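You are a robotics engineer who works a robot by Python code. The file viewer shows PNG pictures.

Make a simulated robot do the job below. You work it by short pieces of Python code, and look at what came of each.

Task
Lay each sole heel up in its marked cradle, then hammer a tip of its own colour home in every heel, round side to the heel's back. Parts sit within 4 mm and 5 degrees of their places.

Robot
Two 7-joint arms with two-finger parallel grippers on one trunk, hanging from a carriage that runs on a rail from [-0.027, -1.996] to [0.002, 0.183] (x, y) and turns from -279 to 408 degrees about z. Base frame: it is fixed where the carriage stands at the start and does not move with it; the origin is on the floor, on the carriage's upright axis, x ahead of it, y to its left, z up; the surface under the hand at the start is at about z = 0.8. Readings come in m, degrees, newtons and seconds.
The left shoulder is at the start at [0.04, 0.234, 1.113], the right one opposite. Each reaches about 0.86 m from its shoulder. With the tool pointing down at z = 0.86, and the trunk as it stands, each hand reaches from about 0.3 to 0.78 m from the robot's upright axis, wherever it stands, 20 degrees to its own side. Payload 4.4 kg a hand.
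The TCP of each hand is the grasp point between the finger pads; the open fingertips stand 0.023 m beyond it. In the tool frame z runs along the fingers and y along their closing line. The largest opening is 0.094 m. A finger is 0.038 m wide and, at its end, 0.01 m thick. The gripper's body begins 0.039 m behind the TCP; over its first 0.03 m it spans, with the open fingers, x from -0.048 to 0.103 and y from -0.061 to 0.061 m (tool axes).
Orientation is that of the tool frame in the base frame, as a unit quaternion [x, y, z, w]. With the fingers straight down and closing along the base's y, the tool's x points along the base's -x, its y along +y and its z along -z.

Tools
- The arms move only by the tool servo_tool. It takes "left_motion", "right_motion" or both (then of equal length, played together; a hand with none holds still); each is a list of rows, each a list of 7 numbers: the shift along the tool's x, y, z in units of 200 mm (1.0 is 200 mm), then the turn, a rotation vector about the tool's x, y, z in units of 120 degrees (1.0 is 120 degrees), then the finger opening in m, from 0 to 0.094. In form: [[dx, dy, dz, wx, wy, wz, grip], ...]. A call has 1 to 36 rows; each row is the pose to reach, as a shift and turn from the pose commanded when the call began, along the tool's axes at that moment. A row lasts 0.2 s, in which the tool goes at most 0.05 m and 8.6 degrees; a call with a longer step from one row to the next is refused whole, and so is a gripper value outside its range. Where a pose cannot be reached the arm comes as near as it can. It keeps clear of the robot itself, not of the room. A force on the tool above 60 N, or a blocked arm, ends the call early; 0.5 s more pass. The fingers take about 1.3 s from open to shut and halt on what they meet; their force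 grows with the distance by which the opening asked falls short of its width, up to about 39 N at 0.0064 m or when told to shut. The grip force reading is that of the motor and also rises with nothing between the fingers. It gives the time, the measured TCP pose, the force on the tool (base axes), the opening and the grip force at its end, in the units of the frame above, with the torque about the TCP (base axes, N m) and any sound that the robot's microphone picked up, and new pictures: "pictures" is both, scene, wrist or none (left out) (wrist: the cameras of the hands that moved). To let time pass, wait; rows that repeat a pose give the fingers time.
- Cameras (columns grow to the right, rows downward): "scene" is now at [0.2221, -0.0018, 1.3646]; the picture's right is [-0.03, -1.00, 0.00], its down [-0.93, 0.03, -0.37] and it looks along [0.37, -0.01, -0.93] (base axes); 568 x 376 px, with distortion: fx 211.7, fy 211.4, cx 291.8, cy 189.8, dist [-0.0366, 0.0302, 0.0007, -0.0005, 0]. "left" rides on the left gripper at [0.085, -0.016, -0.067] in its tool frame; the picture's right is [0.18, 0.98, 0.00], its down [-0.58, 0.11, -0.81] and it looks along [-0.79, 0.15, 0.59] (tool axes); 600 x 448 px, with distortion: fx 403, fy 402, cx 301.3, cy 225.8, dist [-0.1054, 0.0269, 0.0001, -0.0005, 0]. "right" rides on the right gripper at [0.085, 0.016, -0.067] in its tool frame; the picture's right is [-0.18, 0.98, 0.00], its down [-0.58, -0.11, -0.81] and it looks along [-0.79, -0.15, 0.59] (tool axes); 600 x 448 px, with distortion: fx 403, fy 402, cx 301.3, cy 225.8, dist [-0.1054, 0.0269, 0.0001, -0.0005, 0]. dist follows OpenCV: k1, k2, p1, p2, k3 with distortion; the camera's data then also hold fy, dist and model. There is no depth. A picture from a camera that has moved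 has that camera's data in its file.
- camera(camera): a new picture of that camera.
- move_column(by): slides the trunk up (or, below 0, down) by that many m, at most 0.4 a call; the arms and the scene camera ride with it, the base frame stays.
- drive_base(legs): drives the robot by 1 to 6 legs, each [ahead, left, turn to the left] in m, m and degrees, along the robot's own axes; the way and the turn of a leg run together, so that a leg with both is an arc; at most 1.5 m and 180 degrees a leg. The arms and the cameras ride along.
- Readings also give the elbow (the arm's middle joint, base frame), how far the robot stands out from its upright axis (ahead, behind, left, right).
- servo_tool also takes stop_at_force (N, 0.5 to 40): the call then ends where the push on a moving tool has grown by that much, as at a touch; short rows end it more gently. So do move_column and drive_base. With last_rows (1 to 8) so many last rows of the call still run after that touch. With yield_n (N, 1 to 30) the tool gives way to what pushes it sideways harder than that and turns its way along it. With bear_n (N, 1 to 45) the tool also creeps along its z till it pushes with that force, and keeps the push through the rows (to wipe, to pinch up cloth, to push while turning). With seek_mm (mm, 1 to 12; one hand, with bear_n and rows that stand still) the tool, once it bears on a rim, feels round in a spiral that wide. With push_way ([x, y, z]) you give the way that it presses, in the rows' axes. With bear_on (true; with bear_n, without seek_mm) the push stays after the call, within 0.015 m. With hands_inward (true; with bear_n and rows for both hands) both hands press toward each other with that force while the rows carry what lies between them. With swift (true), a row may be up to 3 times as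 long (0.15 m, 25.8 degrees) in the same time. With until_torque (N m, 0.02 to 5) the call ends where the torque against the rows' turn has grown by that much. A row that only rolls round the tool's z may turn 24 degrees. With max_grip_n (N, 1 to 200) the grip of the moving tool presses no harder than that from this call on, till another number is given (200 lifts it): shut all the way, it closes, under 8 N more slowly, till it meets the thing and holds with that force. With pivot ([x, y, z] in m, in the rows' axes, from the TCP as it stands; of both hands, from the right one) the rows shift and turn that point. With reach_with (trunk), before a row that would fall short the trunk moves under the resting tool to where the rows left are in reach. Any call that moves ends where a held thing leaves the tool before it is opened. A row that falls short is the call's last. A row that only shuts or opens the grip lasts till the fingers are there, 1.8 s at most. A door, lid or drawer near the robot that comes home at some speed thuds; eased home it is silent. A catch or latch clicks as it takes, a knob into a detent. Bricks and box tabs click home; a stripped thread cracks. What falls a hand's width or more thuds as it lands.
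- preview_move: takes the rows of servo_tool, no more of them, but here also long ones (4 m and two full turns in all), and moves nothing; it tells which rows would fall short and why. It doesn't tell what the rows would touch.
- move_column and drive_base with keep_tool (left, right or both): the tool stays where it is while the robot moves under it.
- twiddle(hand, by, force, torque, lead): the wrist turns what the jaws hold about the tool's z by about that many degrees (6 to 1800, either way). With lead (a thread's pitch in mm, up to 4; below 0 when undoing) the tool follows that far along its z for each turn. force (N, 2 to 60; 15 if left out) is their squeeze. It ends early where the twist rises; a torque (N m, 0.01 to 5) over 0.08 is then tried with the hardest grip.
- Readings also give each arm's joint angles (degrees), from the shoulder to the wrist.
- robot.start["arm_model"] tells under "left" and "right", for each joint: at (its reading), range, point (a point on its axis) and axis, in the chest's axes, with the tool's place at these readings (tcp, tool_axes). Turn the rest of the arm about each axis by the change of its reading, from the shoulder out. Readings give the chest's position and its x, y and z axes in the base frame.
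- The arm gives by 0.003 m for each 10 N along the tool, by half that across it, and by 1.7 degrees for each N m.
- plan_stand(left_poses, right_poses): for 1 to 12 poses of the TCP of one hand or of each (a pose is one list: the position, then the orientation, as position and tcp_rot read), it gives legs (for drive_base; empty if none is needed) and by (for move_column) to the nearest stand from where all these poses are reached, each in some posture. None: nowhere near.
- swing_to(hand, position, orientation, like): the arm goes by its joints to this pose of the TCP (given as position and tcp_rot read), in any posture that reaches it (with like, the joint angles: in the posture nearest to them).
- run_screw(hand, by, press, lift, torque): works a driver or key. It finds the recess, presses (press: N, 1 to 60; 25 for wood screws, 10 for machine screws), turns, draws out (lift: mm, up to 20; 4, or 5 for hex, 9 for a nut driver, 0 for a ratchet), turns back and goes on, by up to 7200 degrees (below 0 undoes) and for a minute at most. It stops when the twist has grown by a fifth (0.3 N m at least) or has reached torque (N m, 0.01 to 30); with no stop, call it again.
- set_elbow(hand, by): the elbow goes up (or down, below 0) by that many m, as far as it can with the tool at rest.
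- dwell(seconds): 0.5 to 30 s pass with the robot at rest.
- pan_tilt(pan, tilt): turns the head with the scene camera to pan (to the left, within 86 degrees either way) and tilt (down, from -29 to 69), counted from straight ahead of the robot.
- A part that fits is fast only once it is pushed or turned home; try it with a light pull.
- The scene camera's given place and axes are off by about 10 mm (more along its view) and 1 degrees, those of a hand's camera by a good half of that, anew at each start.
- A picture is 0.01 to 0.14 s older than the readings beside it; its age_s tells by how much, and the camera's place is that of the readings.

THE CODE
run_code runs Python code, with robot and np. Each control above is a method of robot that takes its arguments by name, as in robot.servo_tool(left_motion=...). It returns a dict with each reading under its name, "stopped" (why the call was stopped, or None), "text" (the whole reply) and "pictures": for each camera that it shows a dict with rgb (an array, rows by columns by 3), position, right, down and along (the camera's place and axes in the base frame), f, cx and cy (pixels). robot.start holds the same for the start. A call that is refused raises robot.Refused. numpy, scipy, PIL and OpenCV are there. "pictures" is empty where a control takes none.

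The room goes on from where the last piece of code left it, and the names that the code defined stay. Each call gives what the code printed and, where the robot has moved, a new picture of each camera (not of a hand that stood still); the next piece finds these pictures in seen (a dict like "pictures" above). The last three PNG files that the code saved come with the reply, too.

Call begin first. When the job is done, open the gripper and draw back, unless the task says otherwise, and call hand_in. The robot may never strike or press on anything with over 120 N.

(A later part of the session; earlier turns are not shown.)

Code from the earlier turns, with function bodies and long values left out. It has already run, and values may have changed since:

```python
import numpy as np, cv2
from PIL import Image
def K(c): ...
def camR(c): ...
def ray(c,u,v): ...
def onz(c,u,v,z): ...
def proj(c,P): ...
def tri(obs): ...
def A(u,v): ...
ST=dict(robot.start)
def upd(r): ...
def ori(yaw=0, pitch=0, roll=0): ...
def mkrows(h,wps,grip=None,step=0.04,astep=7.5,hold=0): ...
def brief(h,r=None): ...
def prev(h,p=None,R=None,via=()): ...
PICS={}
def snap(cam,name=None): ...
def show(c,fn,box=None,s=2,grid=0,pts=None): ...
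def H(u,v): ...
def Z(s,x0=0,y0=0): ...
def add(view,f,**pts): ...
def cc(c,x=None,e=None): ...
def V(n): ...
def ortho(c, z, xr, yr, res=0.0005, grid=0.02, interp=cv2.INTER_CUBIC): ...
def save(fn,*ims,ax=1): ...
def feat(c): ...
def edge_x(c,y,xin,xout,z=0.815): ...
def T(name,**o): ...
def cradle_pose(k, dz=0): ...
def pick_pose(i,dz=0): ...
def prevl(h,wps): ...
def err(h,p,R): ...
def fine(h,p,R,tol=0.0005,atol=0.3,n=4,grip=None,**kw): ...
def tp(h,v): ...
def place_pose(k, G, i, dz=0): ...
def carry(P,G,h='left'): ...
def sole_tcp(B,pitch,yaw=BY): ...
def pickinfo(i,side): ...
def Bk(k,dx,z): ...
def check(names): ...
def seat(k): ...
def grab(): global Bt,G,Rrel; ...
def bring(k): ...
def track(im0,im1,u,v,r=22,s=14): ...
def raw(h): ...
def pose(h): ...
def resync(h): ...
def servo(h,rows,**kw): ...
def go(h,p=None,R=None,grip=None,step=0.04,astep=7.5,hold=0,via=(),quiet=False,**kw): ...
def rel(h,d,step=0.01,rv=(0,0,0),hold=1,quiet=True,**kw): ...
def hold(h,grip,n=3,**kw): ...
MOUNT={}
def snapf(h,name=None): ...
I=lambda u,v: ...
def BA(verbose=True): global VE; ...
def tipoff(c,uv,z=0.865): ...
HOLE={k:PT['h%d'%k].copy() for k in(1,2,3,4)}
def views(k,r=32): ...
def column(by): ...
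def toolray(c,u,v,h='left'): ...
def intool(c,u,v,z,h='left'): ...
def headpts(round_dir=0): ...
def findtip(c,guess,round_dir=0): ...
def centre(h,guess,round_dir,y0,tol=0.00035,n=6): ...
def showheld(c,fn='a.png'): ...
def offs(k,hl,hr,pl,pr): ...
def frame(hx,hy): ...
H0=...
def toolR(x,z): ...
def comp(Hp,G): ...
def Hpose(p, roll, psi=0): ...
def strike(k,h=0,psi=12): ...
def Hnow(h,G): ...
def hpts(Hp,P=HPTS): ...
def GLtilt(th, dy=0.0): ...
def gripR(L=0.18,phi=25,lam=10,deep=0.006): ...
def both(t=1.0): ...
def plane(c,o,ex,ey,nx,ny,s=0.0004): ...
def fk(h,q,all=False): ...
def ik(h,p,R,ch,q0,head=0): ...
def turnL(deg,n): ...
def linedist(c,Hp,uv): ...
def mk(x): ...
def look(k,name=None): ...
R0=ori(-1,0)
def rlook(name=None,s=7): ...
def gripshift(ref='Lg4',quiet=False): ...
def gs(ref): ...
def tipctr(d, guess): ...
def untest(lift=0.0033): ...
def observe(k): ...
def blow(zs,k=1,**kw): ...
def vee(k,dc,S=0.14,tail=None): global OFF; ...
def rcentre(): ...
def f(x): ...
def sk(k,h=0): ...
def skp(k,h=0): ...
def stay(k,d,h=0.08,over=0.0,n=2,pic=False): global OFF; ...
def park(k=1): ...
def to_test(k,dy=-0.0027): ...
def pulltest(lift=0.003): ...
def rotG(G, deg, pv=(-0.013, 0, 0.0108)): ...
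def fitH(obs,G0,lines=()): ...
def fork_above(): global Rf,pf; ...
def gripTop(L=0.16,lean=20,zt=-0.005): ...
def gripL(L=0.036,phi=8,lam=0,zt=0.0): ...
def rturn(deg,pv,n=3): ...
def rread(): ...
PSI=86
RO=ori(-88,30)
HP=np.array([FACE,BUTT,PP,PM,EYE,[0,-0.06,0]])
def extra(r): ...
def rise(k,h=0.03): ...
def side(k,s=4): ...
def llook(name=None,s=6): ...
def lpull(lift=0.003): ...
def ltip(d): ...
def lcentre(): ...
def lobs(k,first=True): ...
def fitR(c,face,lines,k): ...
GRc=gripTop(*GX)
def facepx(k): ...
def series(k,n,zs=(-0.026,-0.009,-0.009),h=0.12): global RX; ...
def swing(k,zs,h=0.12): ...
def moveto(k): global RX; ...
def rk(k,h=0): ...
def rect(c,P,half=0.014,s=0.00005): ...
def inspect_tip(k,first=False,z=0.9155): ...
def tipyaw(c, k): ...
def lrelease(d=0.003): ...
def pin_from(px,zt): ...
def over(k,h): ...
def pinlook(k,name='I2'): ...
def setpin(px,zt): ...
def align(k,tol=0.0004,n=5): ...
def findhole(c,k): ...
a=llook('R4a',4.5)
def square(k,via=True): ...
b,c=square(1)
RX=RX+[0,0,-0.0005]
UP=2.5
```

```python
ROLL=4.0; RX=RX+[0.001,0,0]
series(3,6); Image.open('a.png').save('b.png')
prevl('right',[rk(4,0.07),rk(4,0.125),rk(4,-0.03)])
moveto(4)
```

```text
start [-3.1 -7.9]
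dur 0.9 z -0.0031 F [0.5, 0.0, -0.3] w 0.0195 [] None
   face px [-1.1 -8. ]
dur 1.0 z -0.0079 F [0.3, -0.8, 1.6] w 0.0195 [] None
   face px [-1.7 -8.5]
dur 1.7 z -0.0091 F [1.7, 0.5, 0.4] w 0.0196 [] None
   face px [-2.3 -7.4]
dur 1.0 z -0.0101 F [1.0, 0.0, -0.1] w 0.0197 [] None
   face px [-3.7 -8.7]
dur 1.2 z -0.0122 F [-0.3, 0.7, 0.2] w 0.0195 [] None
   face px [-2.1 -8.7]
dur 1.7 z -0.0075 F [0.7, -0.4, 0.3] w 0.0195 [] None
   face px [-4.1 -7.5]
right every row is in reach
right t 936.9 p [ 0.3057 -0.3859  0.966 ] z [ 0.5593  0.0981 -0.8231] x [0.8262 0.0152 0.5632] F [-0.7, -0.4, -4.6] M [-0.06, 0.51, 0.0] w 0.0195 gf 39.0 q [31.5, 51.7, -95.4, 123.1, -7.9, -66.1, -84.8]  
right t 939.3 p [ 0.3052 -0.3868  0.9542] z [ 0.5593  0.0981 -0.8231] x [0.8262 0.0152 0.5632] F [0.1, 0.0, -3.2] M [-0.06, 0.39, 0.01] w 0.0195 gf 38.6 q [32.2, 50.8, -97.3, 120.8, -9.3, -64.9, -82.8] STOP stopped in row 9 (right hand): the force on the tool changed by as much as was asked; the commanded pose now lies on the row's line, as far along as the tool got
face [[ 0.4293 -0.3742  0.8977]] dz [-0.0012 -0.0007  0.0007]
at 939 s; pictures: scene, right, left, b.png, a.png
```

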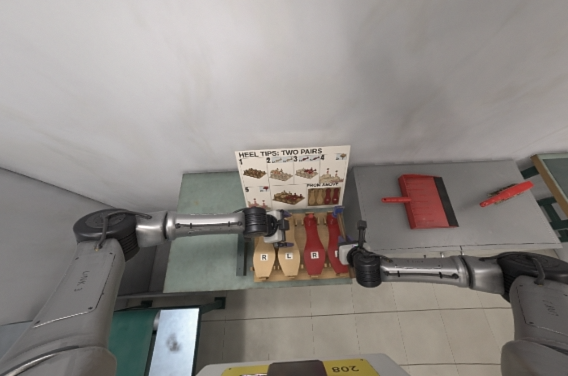

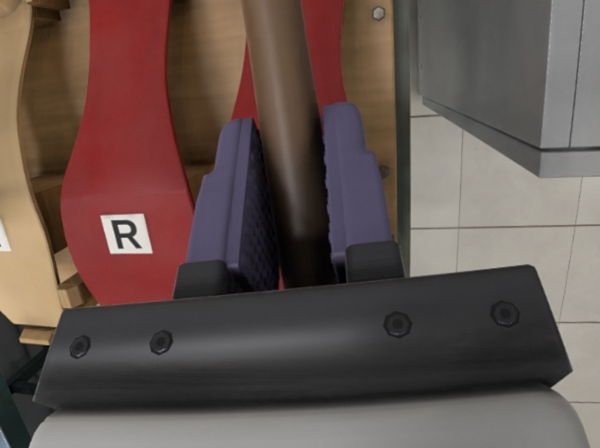

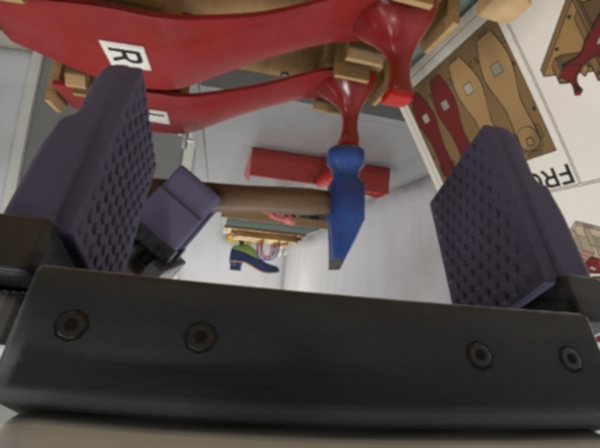

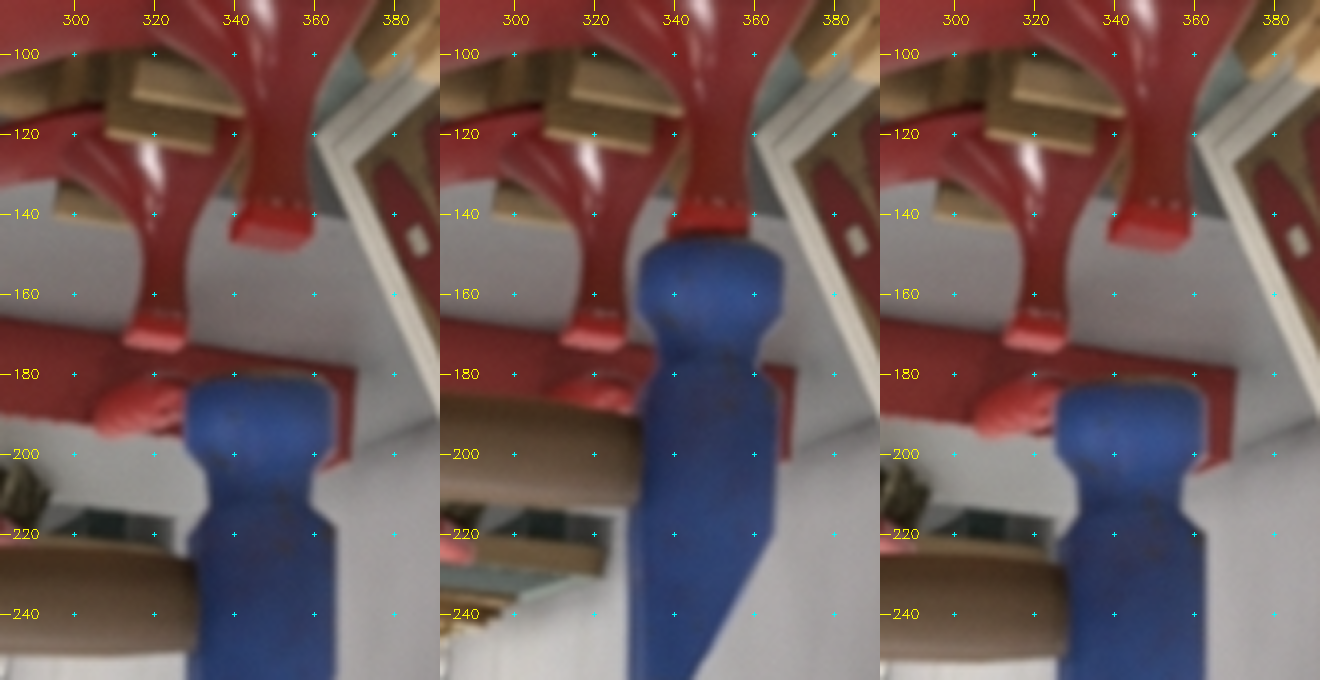

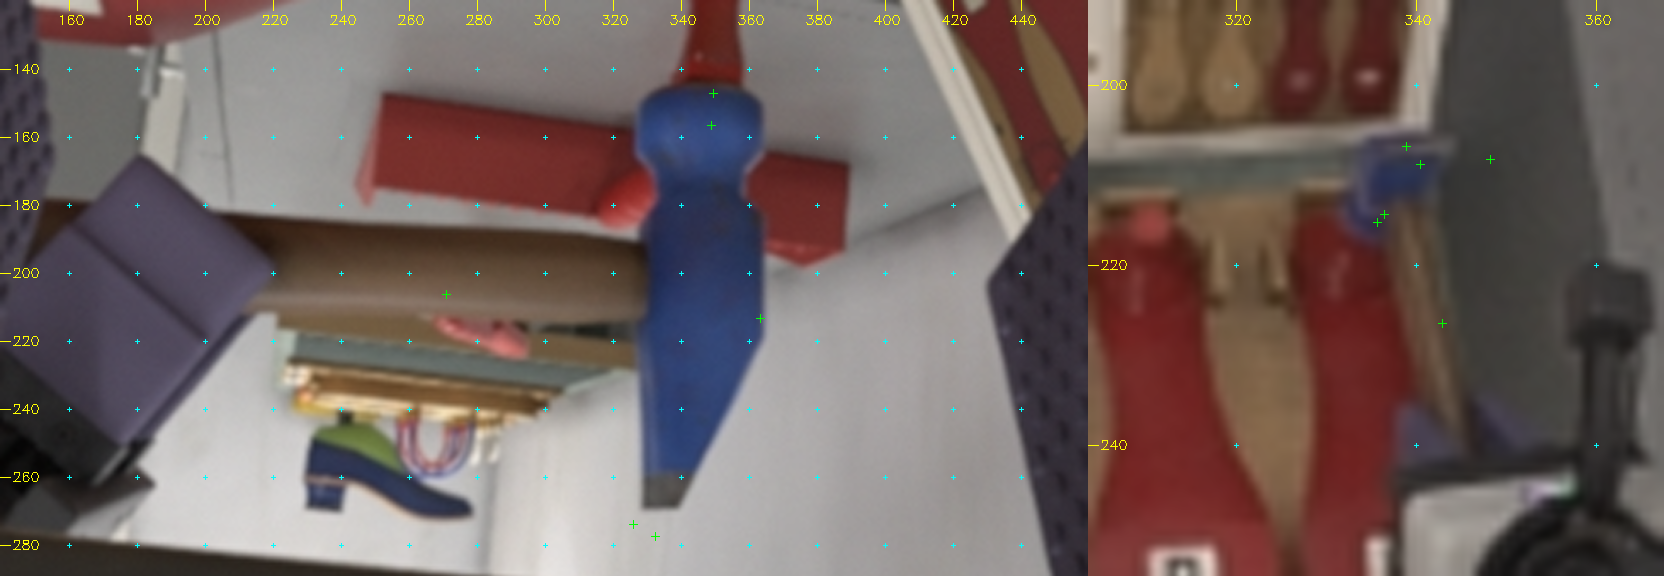

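```python
series(4,6)
```

```text
start [-3.8 -9.1]
dur 1.2 z -0.0056 F [-1.1, 0.2, 0.7] w 0.0195 [] None
   face px [-4.4 -7.8]
dur 1.0 z -0.0084 F [-0.2, 0.2, -0.5] w 0.0195 [] None
   face px [-4.1 -7.2]
dur 1.0 z -0.0066 F [0.4, -0.1, -1.4] w 0.0195 [] None
   face px [-1.6 -8.6]
dur 0.9 z -0.012 F [0.4, -0.5, -1.3] w 0.0195 [] None
   face px [-1.1 -8.8]
dur 1.1 z -0.0105 F [0.3, 0.5, -0.1] w 0.0195 [] None
   face px [-3.  -8.6]
dur 1.1 z -0.0061 F [-0.9, -0.5, -0.2] w 0.0195 [] None
   face px [-3.4 -6.9]
at 965 s; pictures: scene, right, a.png
```

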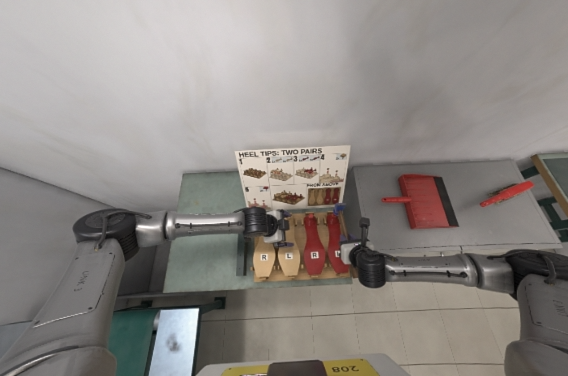

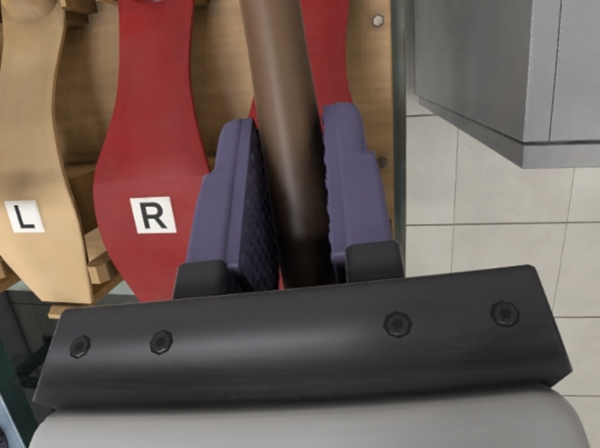

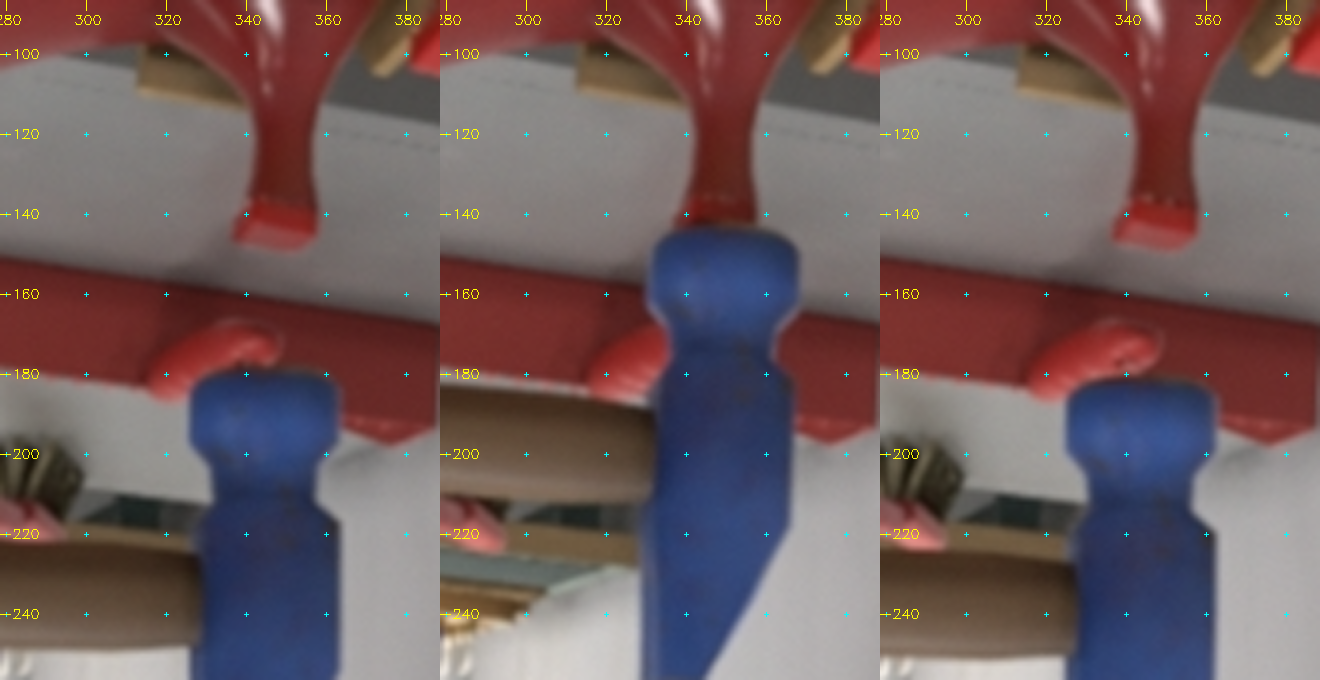

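```python
print(pose('left'), pose('right'))
```

```text
(array([ 0.3602, -0.1729,  0.9754]), Rotation.from_matrix(array([[-0.03  ,  0.9994,  0.0187],
                            [ 0.8657,  0.0353, -0.4993],
                            [-0.4996,  0.0012, -0.8662]]))) (array([ 0.3054, -0.3863,  0.9828]), Rotation.from_matrix(array([[ 0.8247,  0.0693,  0.5612],
                            [ 0.0178, -0.9951,  0.0968],
                            [ 0.5652, -0.0699, -0.822 ]])))
at 965 s; pictures: none, as the robot has not moved
```

```python
p,R=pose('right')
go('right',[0.338,-0.57,1.037],R,via=[(rk(4,0.07)[0],R)],step=0.025,hold=1)
ims=[]
for k,first in ((3,True),(4,False),(2,False),(1,False)):
    im=inspect_tip(k,first); ims.append((k,im)); brief('left')
d=dict(ims)
save('a.png',np.concatenate([d[1],d[2]],0))
save('b.png',np.concatenate([d[3],d[4]],0))
```

```text
right t 967.3 p [ 0.3381 -0.5698  1.0374] z [ 0.5623  0.096  -0.8213] x [0.8241 0.0167 0.5662] F [1.0, 0.4, -4.3] M [-0.06, 0.51, 0.0] w 0.0195 gf 39.1 q [40.8, 80.6, -93.7, 124.8, 4.1, -38.6, -93.5]  
left t 970.9 p [ 0.4305 -0.2794  0.9161] z [ 0.0007  0.0013 -1.    ] x [-0.9999  0.017  -0.0007] F [0.5, -0.1, 0.1] M [0.0, -0.03, -0.01] w 0.0444 gf 0.0 q [43.6, -1.6, -84.0, 63.8, 44.5, -76.4, 67.9]  
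left t 972.6 p [ 0.4295 -0.374   0.9158] z [ 0.0007 -0.0013 -1.    ] x [-0.9999  0.017  -0.0007] F [0.6, 0.1, 0.5] M [0.0, -0.01, 0.0] w 0.0398 gf 0.1 q [44.3, -19.6, -83.6, 39.0, 44.9, -70.8, 63.3]  
left t 974.7 p [ 0.4317 -0.1875  0.9162] z [ 0.0007 -0.0013 -1.    ] x [-0.9999  0.017  -0.0007] F [-0.1, -0.2, -1.0] M [-0.02, -0.01, -0.01] w 0.0398 gf 0.1 q [42.8, 12.6, -83.5, 77.5, 45.5, -76.1, 67.1]  
left t 976.3 p [ 0.4321 -0.0924  0.9155] z [ 0.0007  0.0013 -1.    ] x [-0.9999  0.017  -0.0007] F [0.4, -1.2, 0.6] M [0.02, -0.02, 0.03] w 0.0398 gf 0.1 q [42.0, 24.9, -82.7, 85.4, 46.8, -74.0, 63.4]
at 976 s; pictures: scene, right, left, a.png, b.png
```

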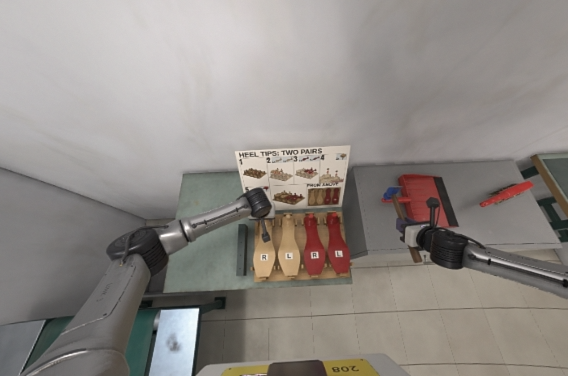

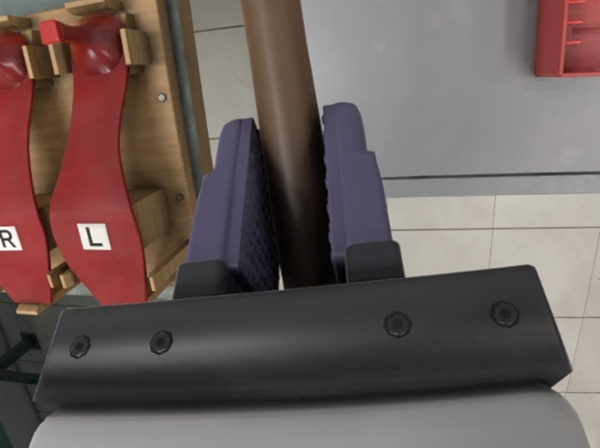

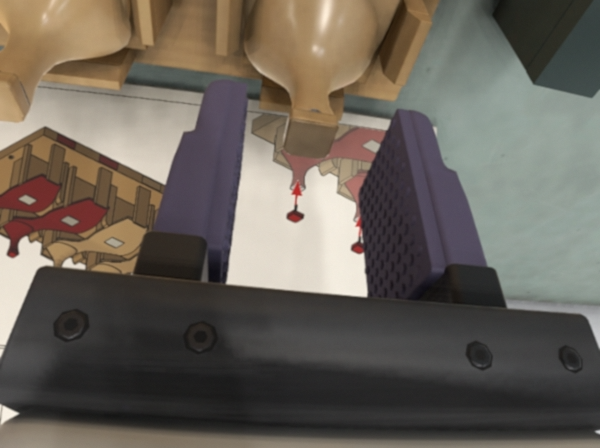

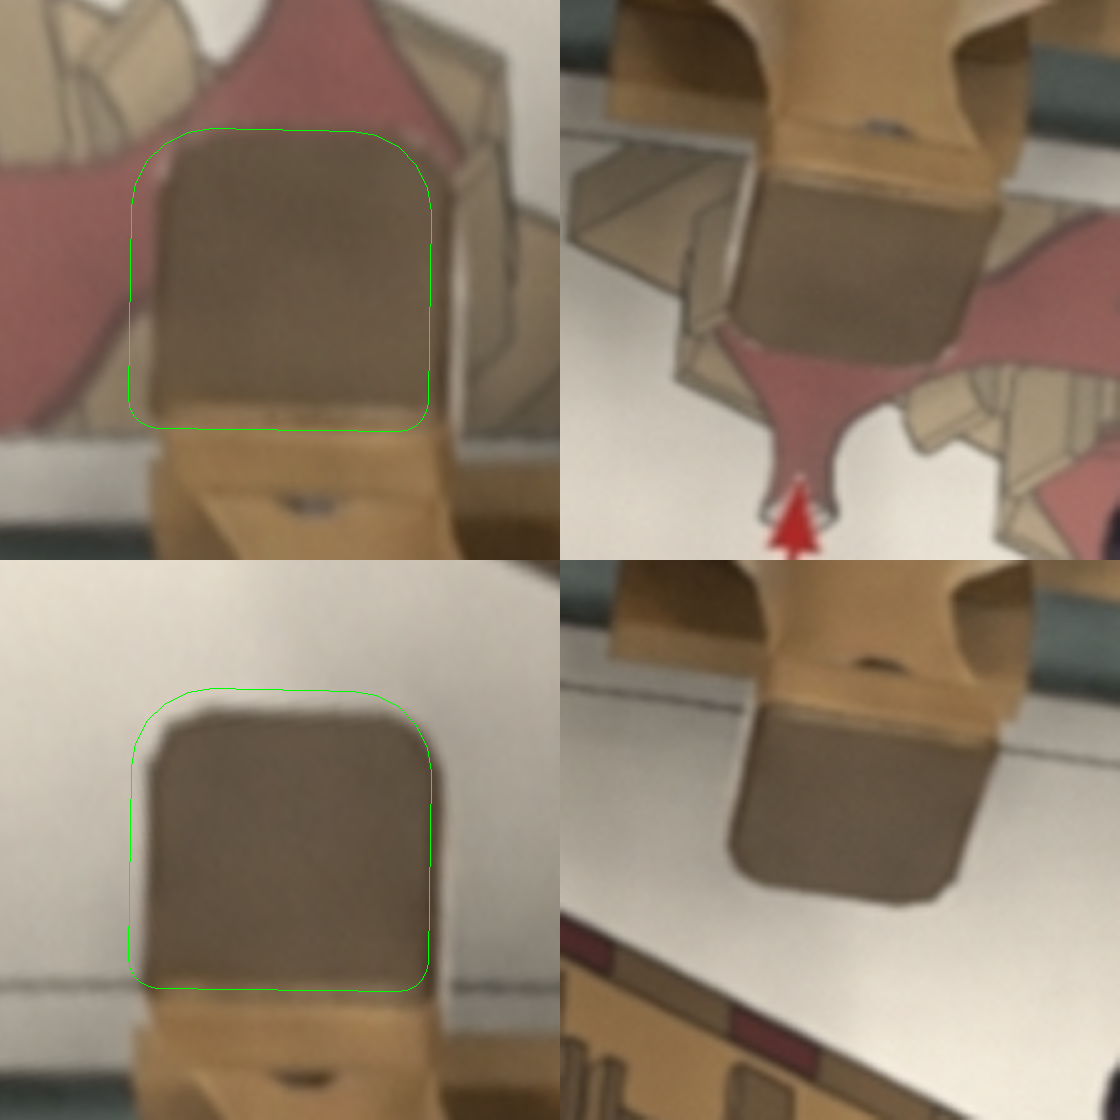

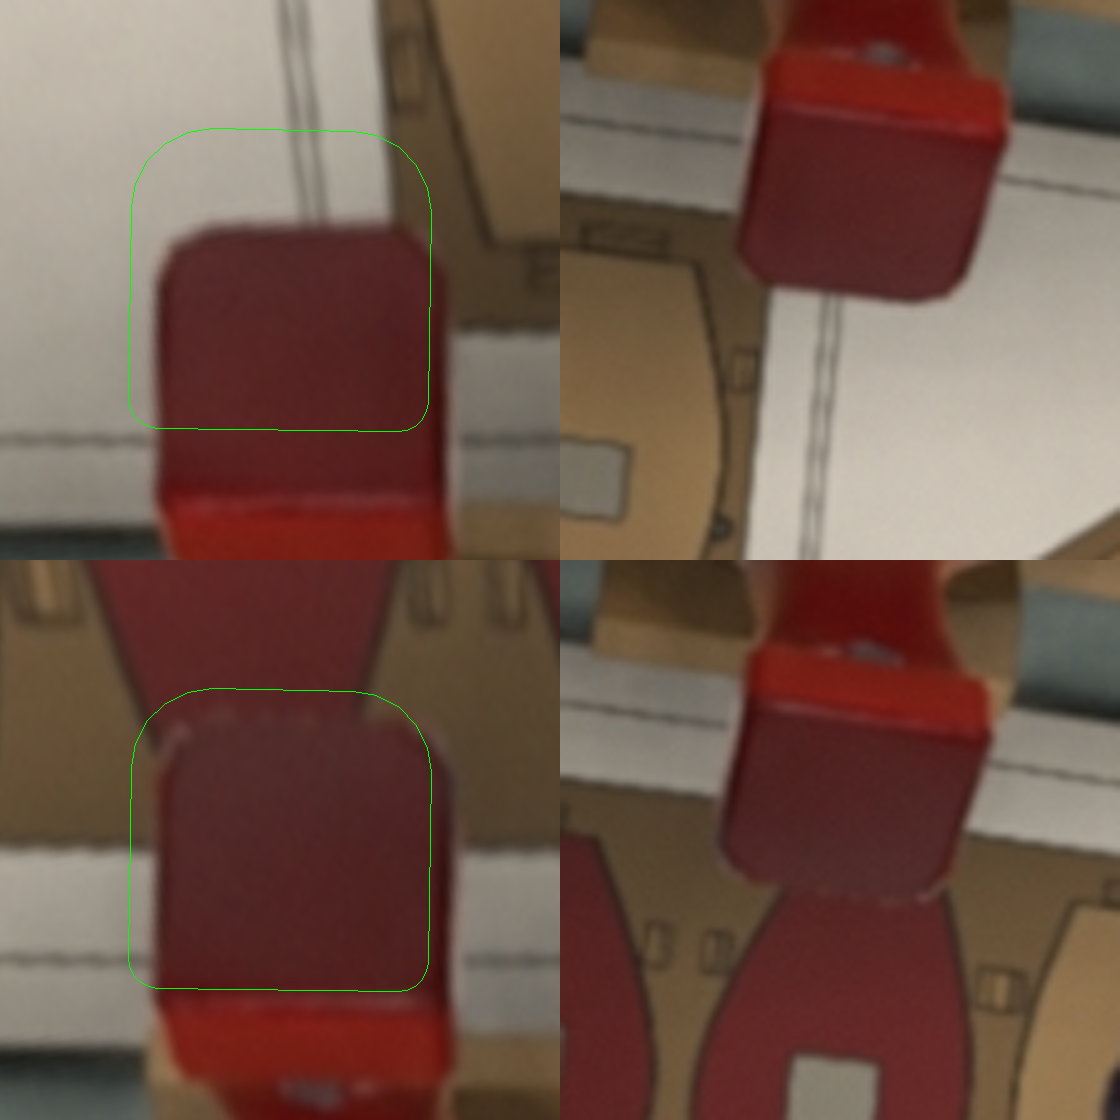

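```python
print(sorted(PICS.keys()))
lobs(1,True); hold('left',0.094,2)
c=snapf('left','side_all')
print(c['position'],c['along'])
for k in (1,2,3,4): print(k,proj(c,HOLE[k]))
u,v=np.round(proj(c,HOLE[1])[0]).astype(int)
save('a.png',show(c,None,(u-110,v-70,u+110,v+70),5,20))
```

```text
['C1', 'C2', 'C3', 'D1', 'D3', 'E1', 'E2', 'E3', 'G2', 'Gs1', 'Gs2', 'Gs3', 'Gs4', 'Gs5', 'Gs6', 'I1', 'I2', 'IT1', 'IT2', 'IT3', 'IT4', 'J1', 'K0', 'K1', 'K2', 'L1', 'L2', 'L3', 'L4', 'Lc1', 'Lc2', 'Lc3', 'Lc4', 'Lg0', 'Lg1', 'Lg2', 'Lg3', 'Lg4', 'Lg5', 'Lg6', 'M1', 'M2', 'M3', 'M4', 'Ob1', 'Ob2', 'Ob3', 'Ob4', 'Ob5', 'Ob6', 'Ob7', 'P1', 'P2', 'P3', 'P4', 'Pt0', 'Pt1', 'Pt2', 'R1', 'R3a', 'R3b', 'R4a', 'RT1', 'RT2', 'Rg0', 'Rg3', 'Rg7', 'Rg8', 'Rg9', 'Rh0', 'S0', 'SQ1', 'Sc5', 'Sc6', 'Sc7', 'Sh1', 'Sx', 'T1', 'T2', 'T3', 'T4', 'T5', 'T5b', 'T6', 'T7', 'T8', 'T8b', 'TL_ok', 'TL_ok1', 'TL_turned', 'Tref', 'V1', 'V2', 'V3', 'V4', 'W1', 'W10', 'W2', 'W3', 'W4', 'W5', 'W6', 'W7', 'W8', 'W9', 'X1', 'last', 'prev']
left t 980.3 p [0.3602 0.1092 0.9757] z [ 0.0179 -0.4988 -0.8665] x [-0.0317  0.866  -0.4991] F [0.4, 0.7, 0.0] M [0.0, 0.01, -0.01] w 0.094 gf 0.1 q [49.7, 65.0, -97.4, 103.9, 90.5, -33.2, -61.1]  
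[0.3396 0.2143 0.9943] [ 0.1803 -0.9772 -0.1124]
1 [[354.1488 141.2871]]
2 [[324.2249 168.2117]]
3 [[305.4606 184.7662]]
4 [[291.665  196.8275]]
at 980 s; pictures: scene, left, a.png
```

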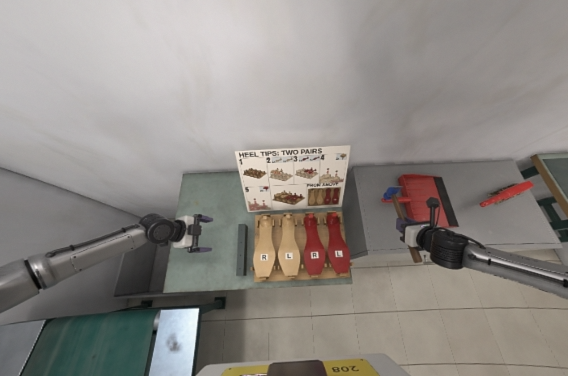

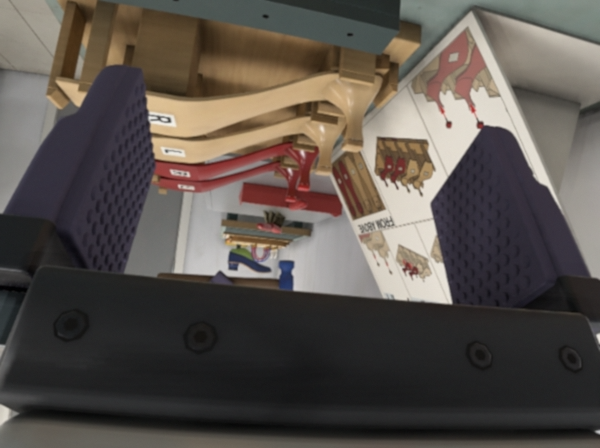

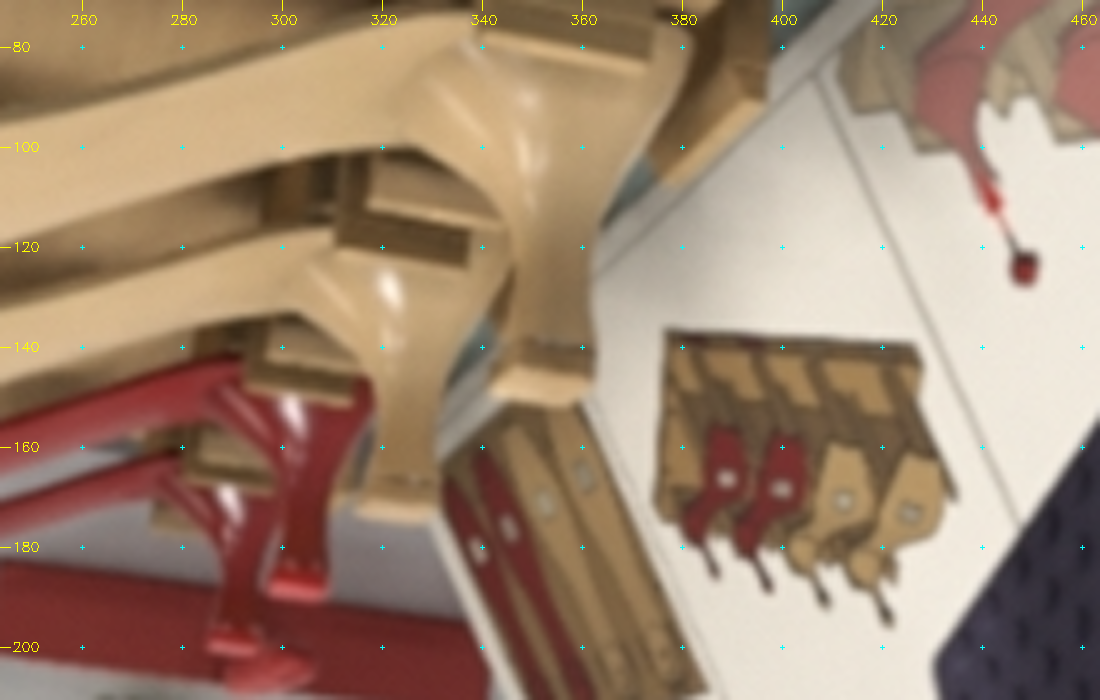

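```python
Rs=ori(-88,50); t,Rm=MOUNT['left']
cam=np.array([0.405,0.075,0.890]); p=cam-Rs.apply(t); print(p)
go('left',p,Rs,0.094,via=[([0.40,0.03,0.97],Rs)],step=0.02,hold=3,stop_at_force=6)
c=snapf('left','side_lvl'); print(c['position'],c['along'])
P=[proj(c,HOLE[k])[0] for k in (1,2,3,4)]; print(np.round(P,1))
u,v=np.round(P[0]).astype(int)
save('a.png',show(c,None,(u-110,v-70,u+40,v+40),7,0)[::-1,::-1].copy())
```

```text
[ 0.424  -0.0301  0.912 ]
left t 988.2 p [ 0.4239 -0.0298  0.9123] z [ 0.0261 -0.7651 -0.6434] x [-0.0215  0.643  -0.7656] F [0.9, -0.6, 0.3] M [-0.02, -0.01, -0.02] w 0.094 gf 0.0 q [38.6, 42.0, -85.0, 80.3, 120.5, -32.1, -91.7]  
[0.4036 0.0754 0.8936] [ 0.177  -0.9567  0.231 ]
[[314.6 109.7]
 [286.5 113.6]
 [273.3 115.3]
 [265.  116.4]]
at 988 s; pictures: scene, left, a.png
```

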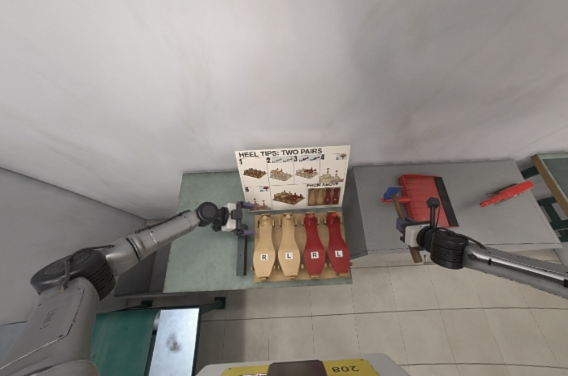

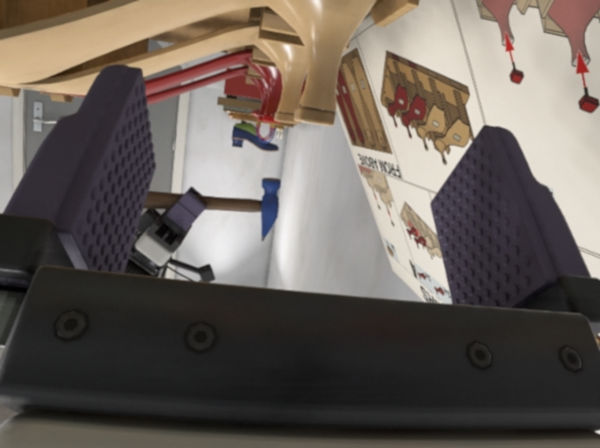

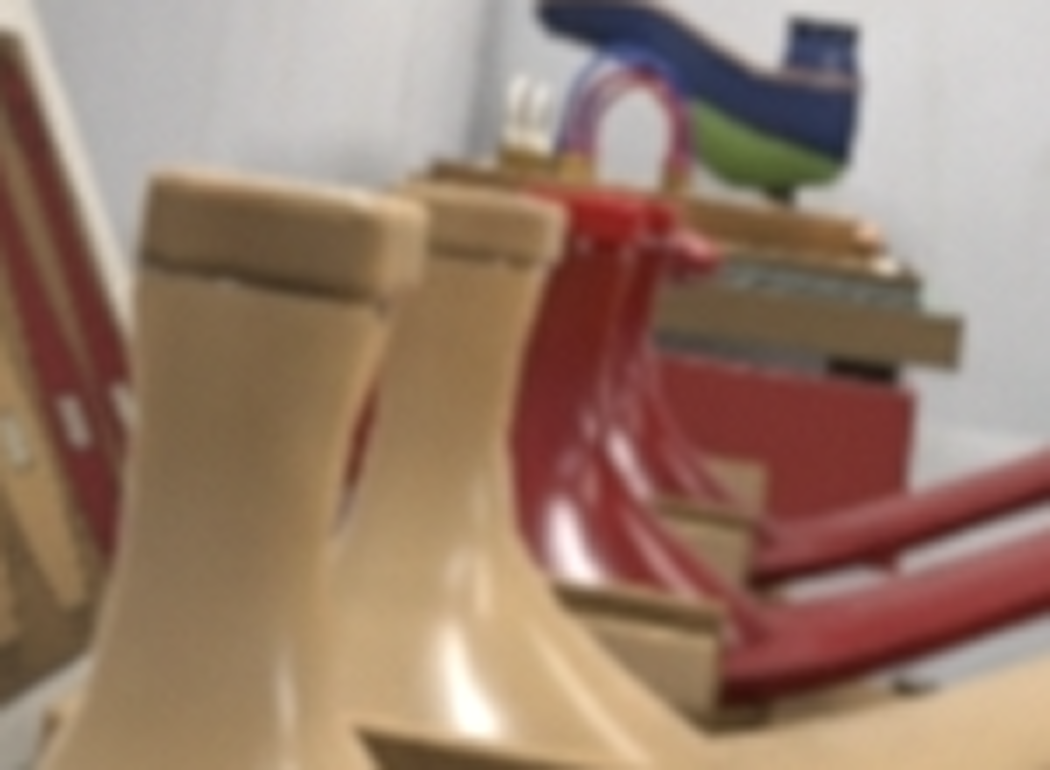

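```python
go('left',[0.36,HOLE[1][1]+0.20,0.975],RO,0.094,via=[([0.40,0.03,0.97],Rs)],hold=1,quiet=True)
print(PSI,UP,ROLL,RX)
print(rk(1,0.05)[0])
print(prev('right',*rk(1,0.0)))
print(prev('right',*rk(1,0.12)))
```

```text
86 2.5 4.0 [0.0012 0.     0.0053]
[ 0.3096 -0.1034  1.0015]
every row is in reach
{'stopped': None, 'text': 'every row is in reach', 'every row is in reach': '', 'pictures': {}}
every row is in reach
{'stopped': None, 'text': 'every row is in reach', 'every row is in reach': '', 'pictures': {}}
at 990 s; pictures: scene, left
```

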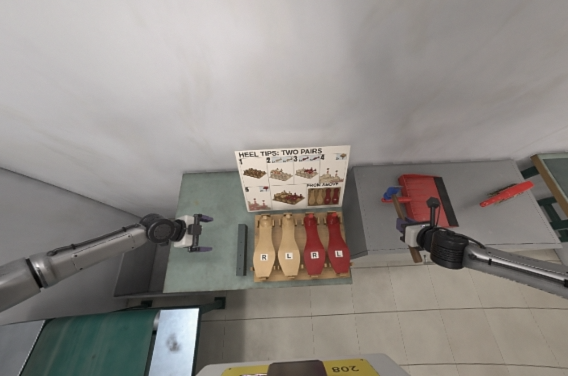

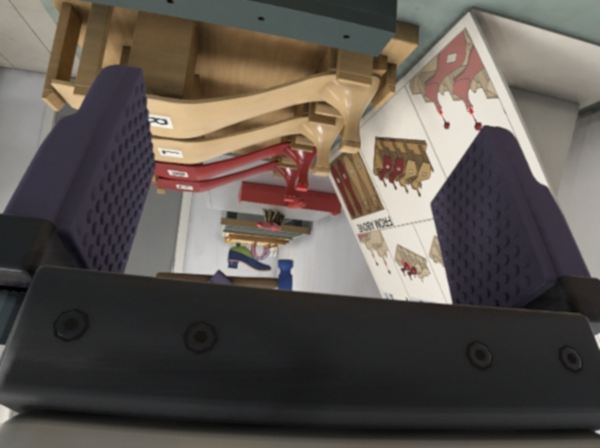

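```python
go('right',*rk(1,0.07),via=[(rk(4,0.08)[0],rk(4,0)[1])],step=0.03,hold=1)
go('right',*rk(1,0.03),step=0.015,hold=1)
moveto(1)
```

```text
right t 994.0 p [ 0.3101 -0.1043  1.0207] z [ 0.5611  0.0964 -0.8221] x [0.8248 0.0184 0.5651] F [1.0, -0.1, -4.4] M [-0.06, 0.54, 0.0] w 0.0195 gf 39.0 q [35.5, 7.9, -93.7, 108.5, 0.1, -94.9, -87.4]  
right t 995.1 p [ 0.3092 -0.1037  0.9815] z [ 0.5605  0.0968 -0.8225] x [0.8253 0.0178 0.5644] F [-0.5, 0.7, -4.8] M [-0.05, 0.51, 0.0] w 0.0195 gf 39.1 q [33.7, 7.7, -95.6, 102.8, -2.0, -89.6, -85.7]  
right t 998.4 p [ 0.31   -0.1033  0.9632] z [ 0.5588  0.0958 -0.8237] x [0.8264 0.0187 0.5628] F [-0.2, 0.6, -5.3] M [-0.03, 0.52, 0.02] w 0.0195 gf 39.1 q [33.0, 7.5, -96.0, 99.8, -2.3, -86.9, -85.3]  
right t 1000.4 p [ 0.3107 -0.1025  0.9542] z [ 0.5588  0.0958 -0.8237] x [0.8264 0.0187 0.5628] F [0.0, -0.6, -3.6] M [-0.02, 0.38, 0.02] w 0.0195 gf 39.0 q [32.5, 7.3, -96.5, 98.2, -3.4, -85.6, -84.7] STOP stopped in row 8 (right hand): the force on the tool changed by as much as was asked; the commanded pose now lies on the row's line, as far along as the tool got
face [[ 0.4348 -0.0899  0.8976]] dz [0.0011 0.0009 0.0027]
at 1000 s; pictures: scene, right, a.png
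```

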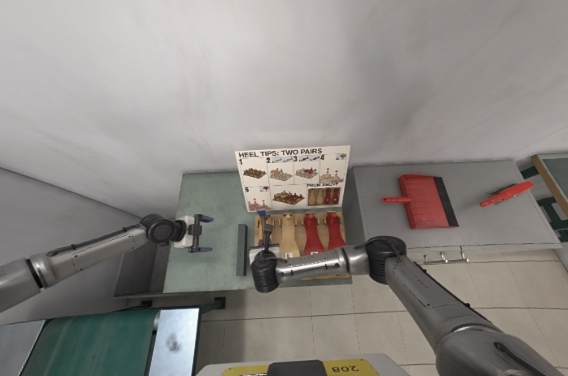

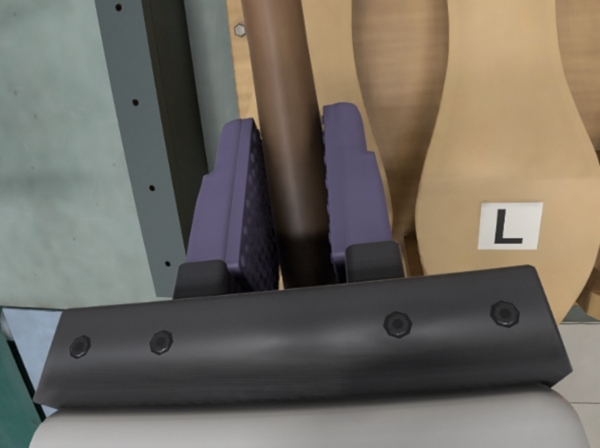

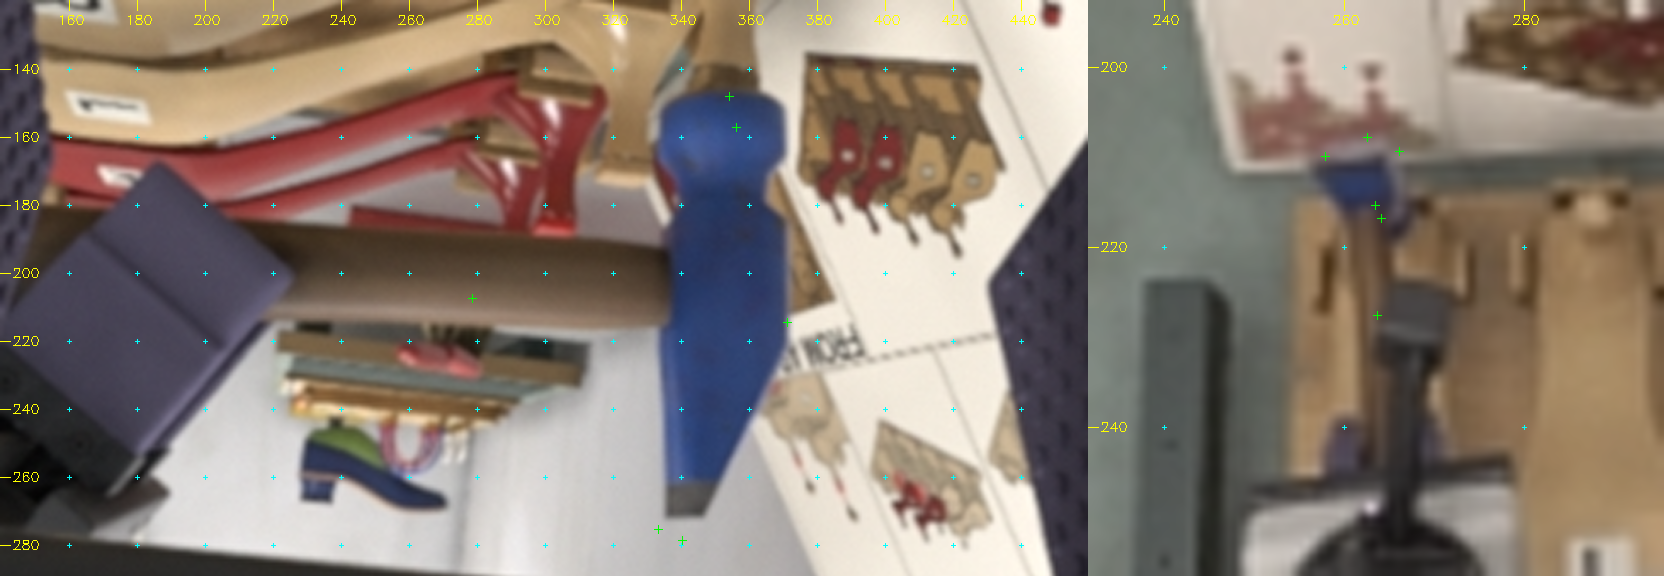

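```python
RX=RX+[0,0,0.002]
series(1,3)
```

```text
start [-5.3 -9.1]
dur 1.0 z -0.0076 F [1.4, 0.2, -0.2] w 0.0195 [] None
   face px [-2.7 -8.1]
dur 1.9 z -0.0093 F [0.6, 1.1, -0.2] w 0.0195 [] None
   face px [ -5.1 -10.7]
dur 1.0 z -0.0071 F [0.7, -1.7, 0.4] w 0.0195 [] None
   face px [-2.2 -7.3]
at 1015 s; pictures: scene, right, a.png
```

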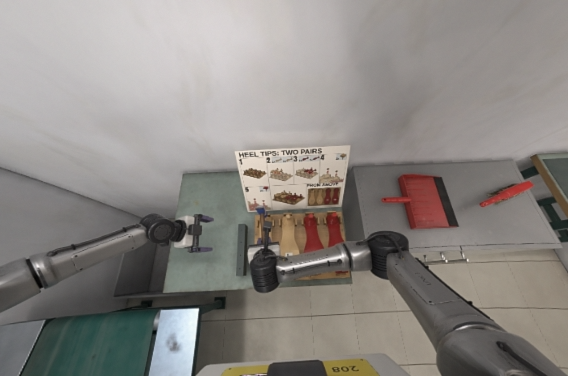

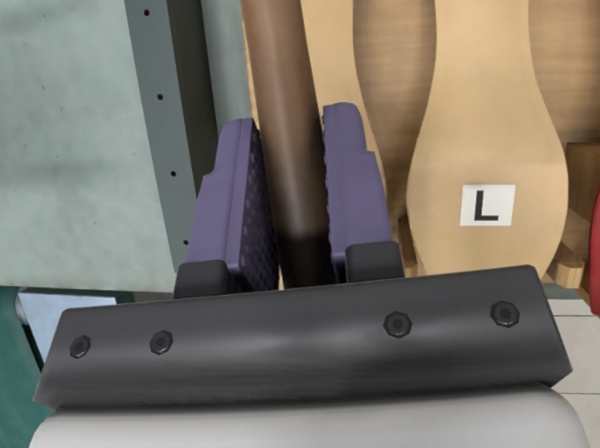

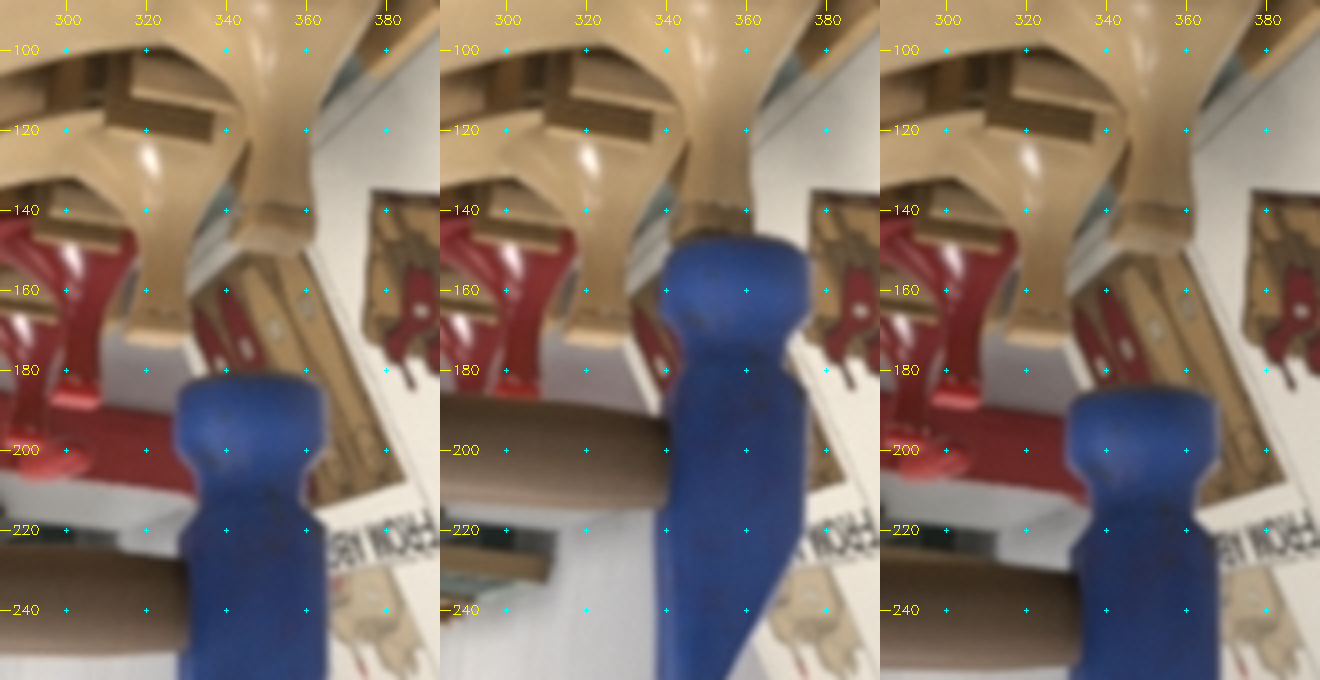

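```python
Hs=sk(1,0); pr,Rr=rk(1,0)
GRr=(Hs[1].inv().apply(pr-Hs[0]),Hs[1].inv()*Rr); print(GRr[0],GRr[1].as_matrix().round(3)); print(GRc[0])
print(HP, H0[0], H0[1].as_matrix().round(3))
print([ (j['range']) for j in robot.start['arm_model']['left']['joints']] if 'joints' in robot.start['arm_model']['left'] else robot.start['arm_model']['left'])
print(ST['text'])
```

```text
[-0.0112 -0.1287  0.0039] [[-0.6    0.07   0.797]
 [ 0.799  0.003  0.601]
 [ 0.039  0.998 -0.057]]
[-0.0062 -0.1268  0.    ]
[[ 0.0455  0.      0.    ]
 [ 0.     -0.243   0.    ]
 [-0.052  -0.01    0.014 ]
 [-0.052  -0.01   -0.014 ]
 [ 0.      0.015   0.    ]
 [ 0.     -0.06    0.    ]] [0.2408 0.299  0.8148] [[-1.     0.009  0.   ]
 [ 0.009  1.     0.017]
 [ 0.     0.017 -1.   ]]
{'at': [86.15, 63.61, -59.33, 115.66, 100.92, -115.17, 54.06], 'range': [[-66.0, 170.0], [-23.0, 147.0], [-147.0, 147.0], [2.0, 144.0], [-164.0, 164.0], [-115.0, 115.0], [-172.0, 172.0]], 'point': [[0.04, 0.1614, 0.0], [0.04, 0.2344, 0.0], [0.0898, 0.335, -0.0033], [0.2312, 0.5579, 0.0031], [0.31, 0.5016, 0.0528], [0.4277, 0.3395, 0.1468], [0.4276, 0.3395, 0.0918]], 'axis': [[0.0, -1.0, 0.0], [0.0671, 0.0, 0.9977], [-0.4435, -0.8958, 0.0298], [0.3981, -0.2267, -0.8889], [-0.5317, 0.7325, -0.425], [-0.8094, -0.5873, 0.0003], [0.0004, 0.0, 1.0]], 'slides': [False, False, False, False, False, False, False], 'tcp': [0.4276, 0.3395, -0.0152], 'tool_axes': [[-1.0, -0.0005, 0.0004], [-0.0005, 1.0, 0.0], [-0.0004, 0.0, -1.0]]}
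time: 1014.5
left_position: [0.36, 0.1081, 0.9733]
left_tcp_rot: [0.67, 0.695, -0.18, 0.189]
left_ft_force: [0.3, 0.0, -0.9]
left_moment: [0.01, -0.01, 0.02]
left_grip_width: 0.094
left_grip_force: 0.1
left_joint angles: [50.2, 64.6, -98.4, 103.5, 91.5, -32.4, -62.0]
left_elbow: [0.181, 0.3655, 1.3236]
right_position: [0.3086, -0.1036, 0.9858]
right_tcp_rot: [0.955, 0.027, 0.292, -0.045]
right_ft_force: [0.7, 0.8, -4.9]
right_moment: [-0.06, 0.48, 0.01]
right_grip_width: 0.0195
right_grip_force: 38.9
right_joint angles: [34.5, 7.8, -95.7, 103.5, -0.8, -89.9, -86.0]
right_elbow: [0.2465, -0.4478, 1.136]
right joints allow a turn about the tool's z of: [170.0, -140.0]
trunk travel left (down, up): [-0.584, 0.186]
robot x, y, heading: [-0.0034, -0.189, -0.1]
stands out: [0.424, 0.094, 0.632, 0.314]
chest position: [-0.0039, -0.1899, 1.4476]
chest axes: [[1.0, -0.003, -0.0003], [0.003, 1.0, -0.0001], [0.0003, 0.0001, 1.0]]
head pan, tilt: [-1.7, 68.3]
at 1015 s; pictures: none, as the robot has not moved
```

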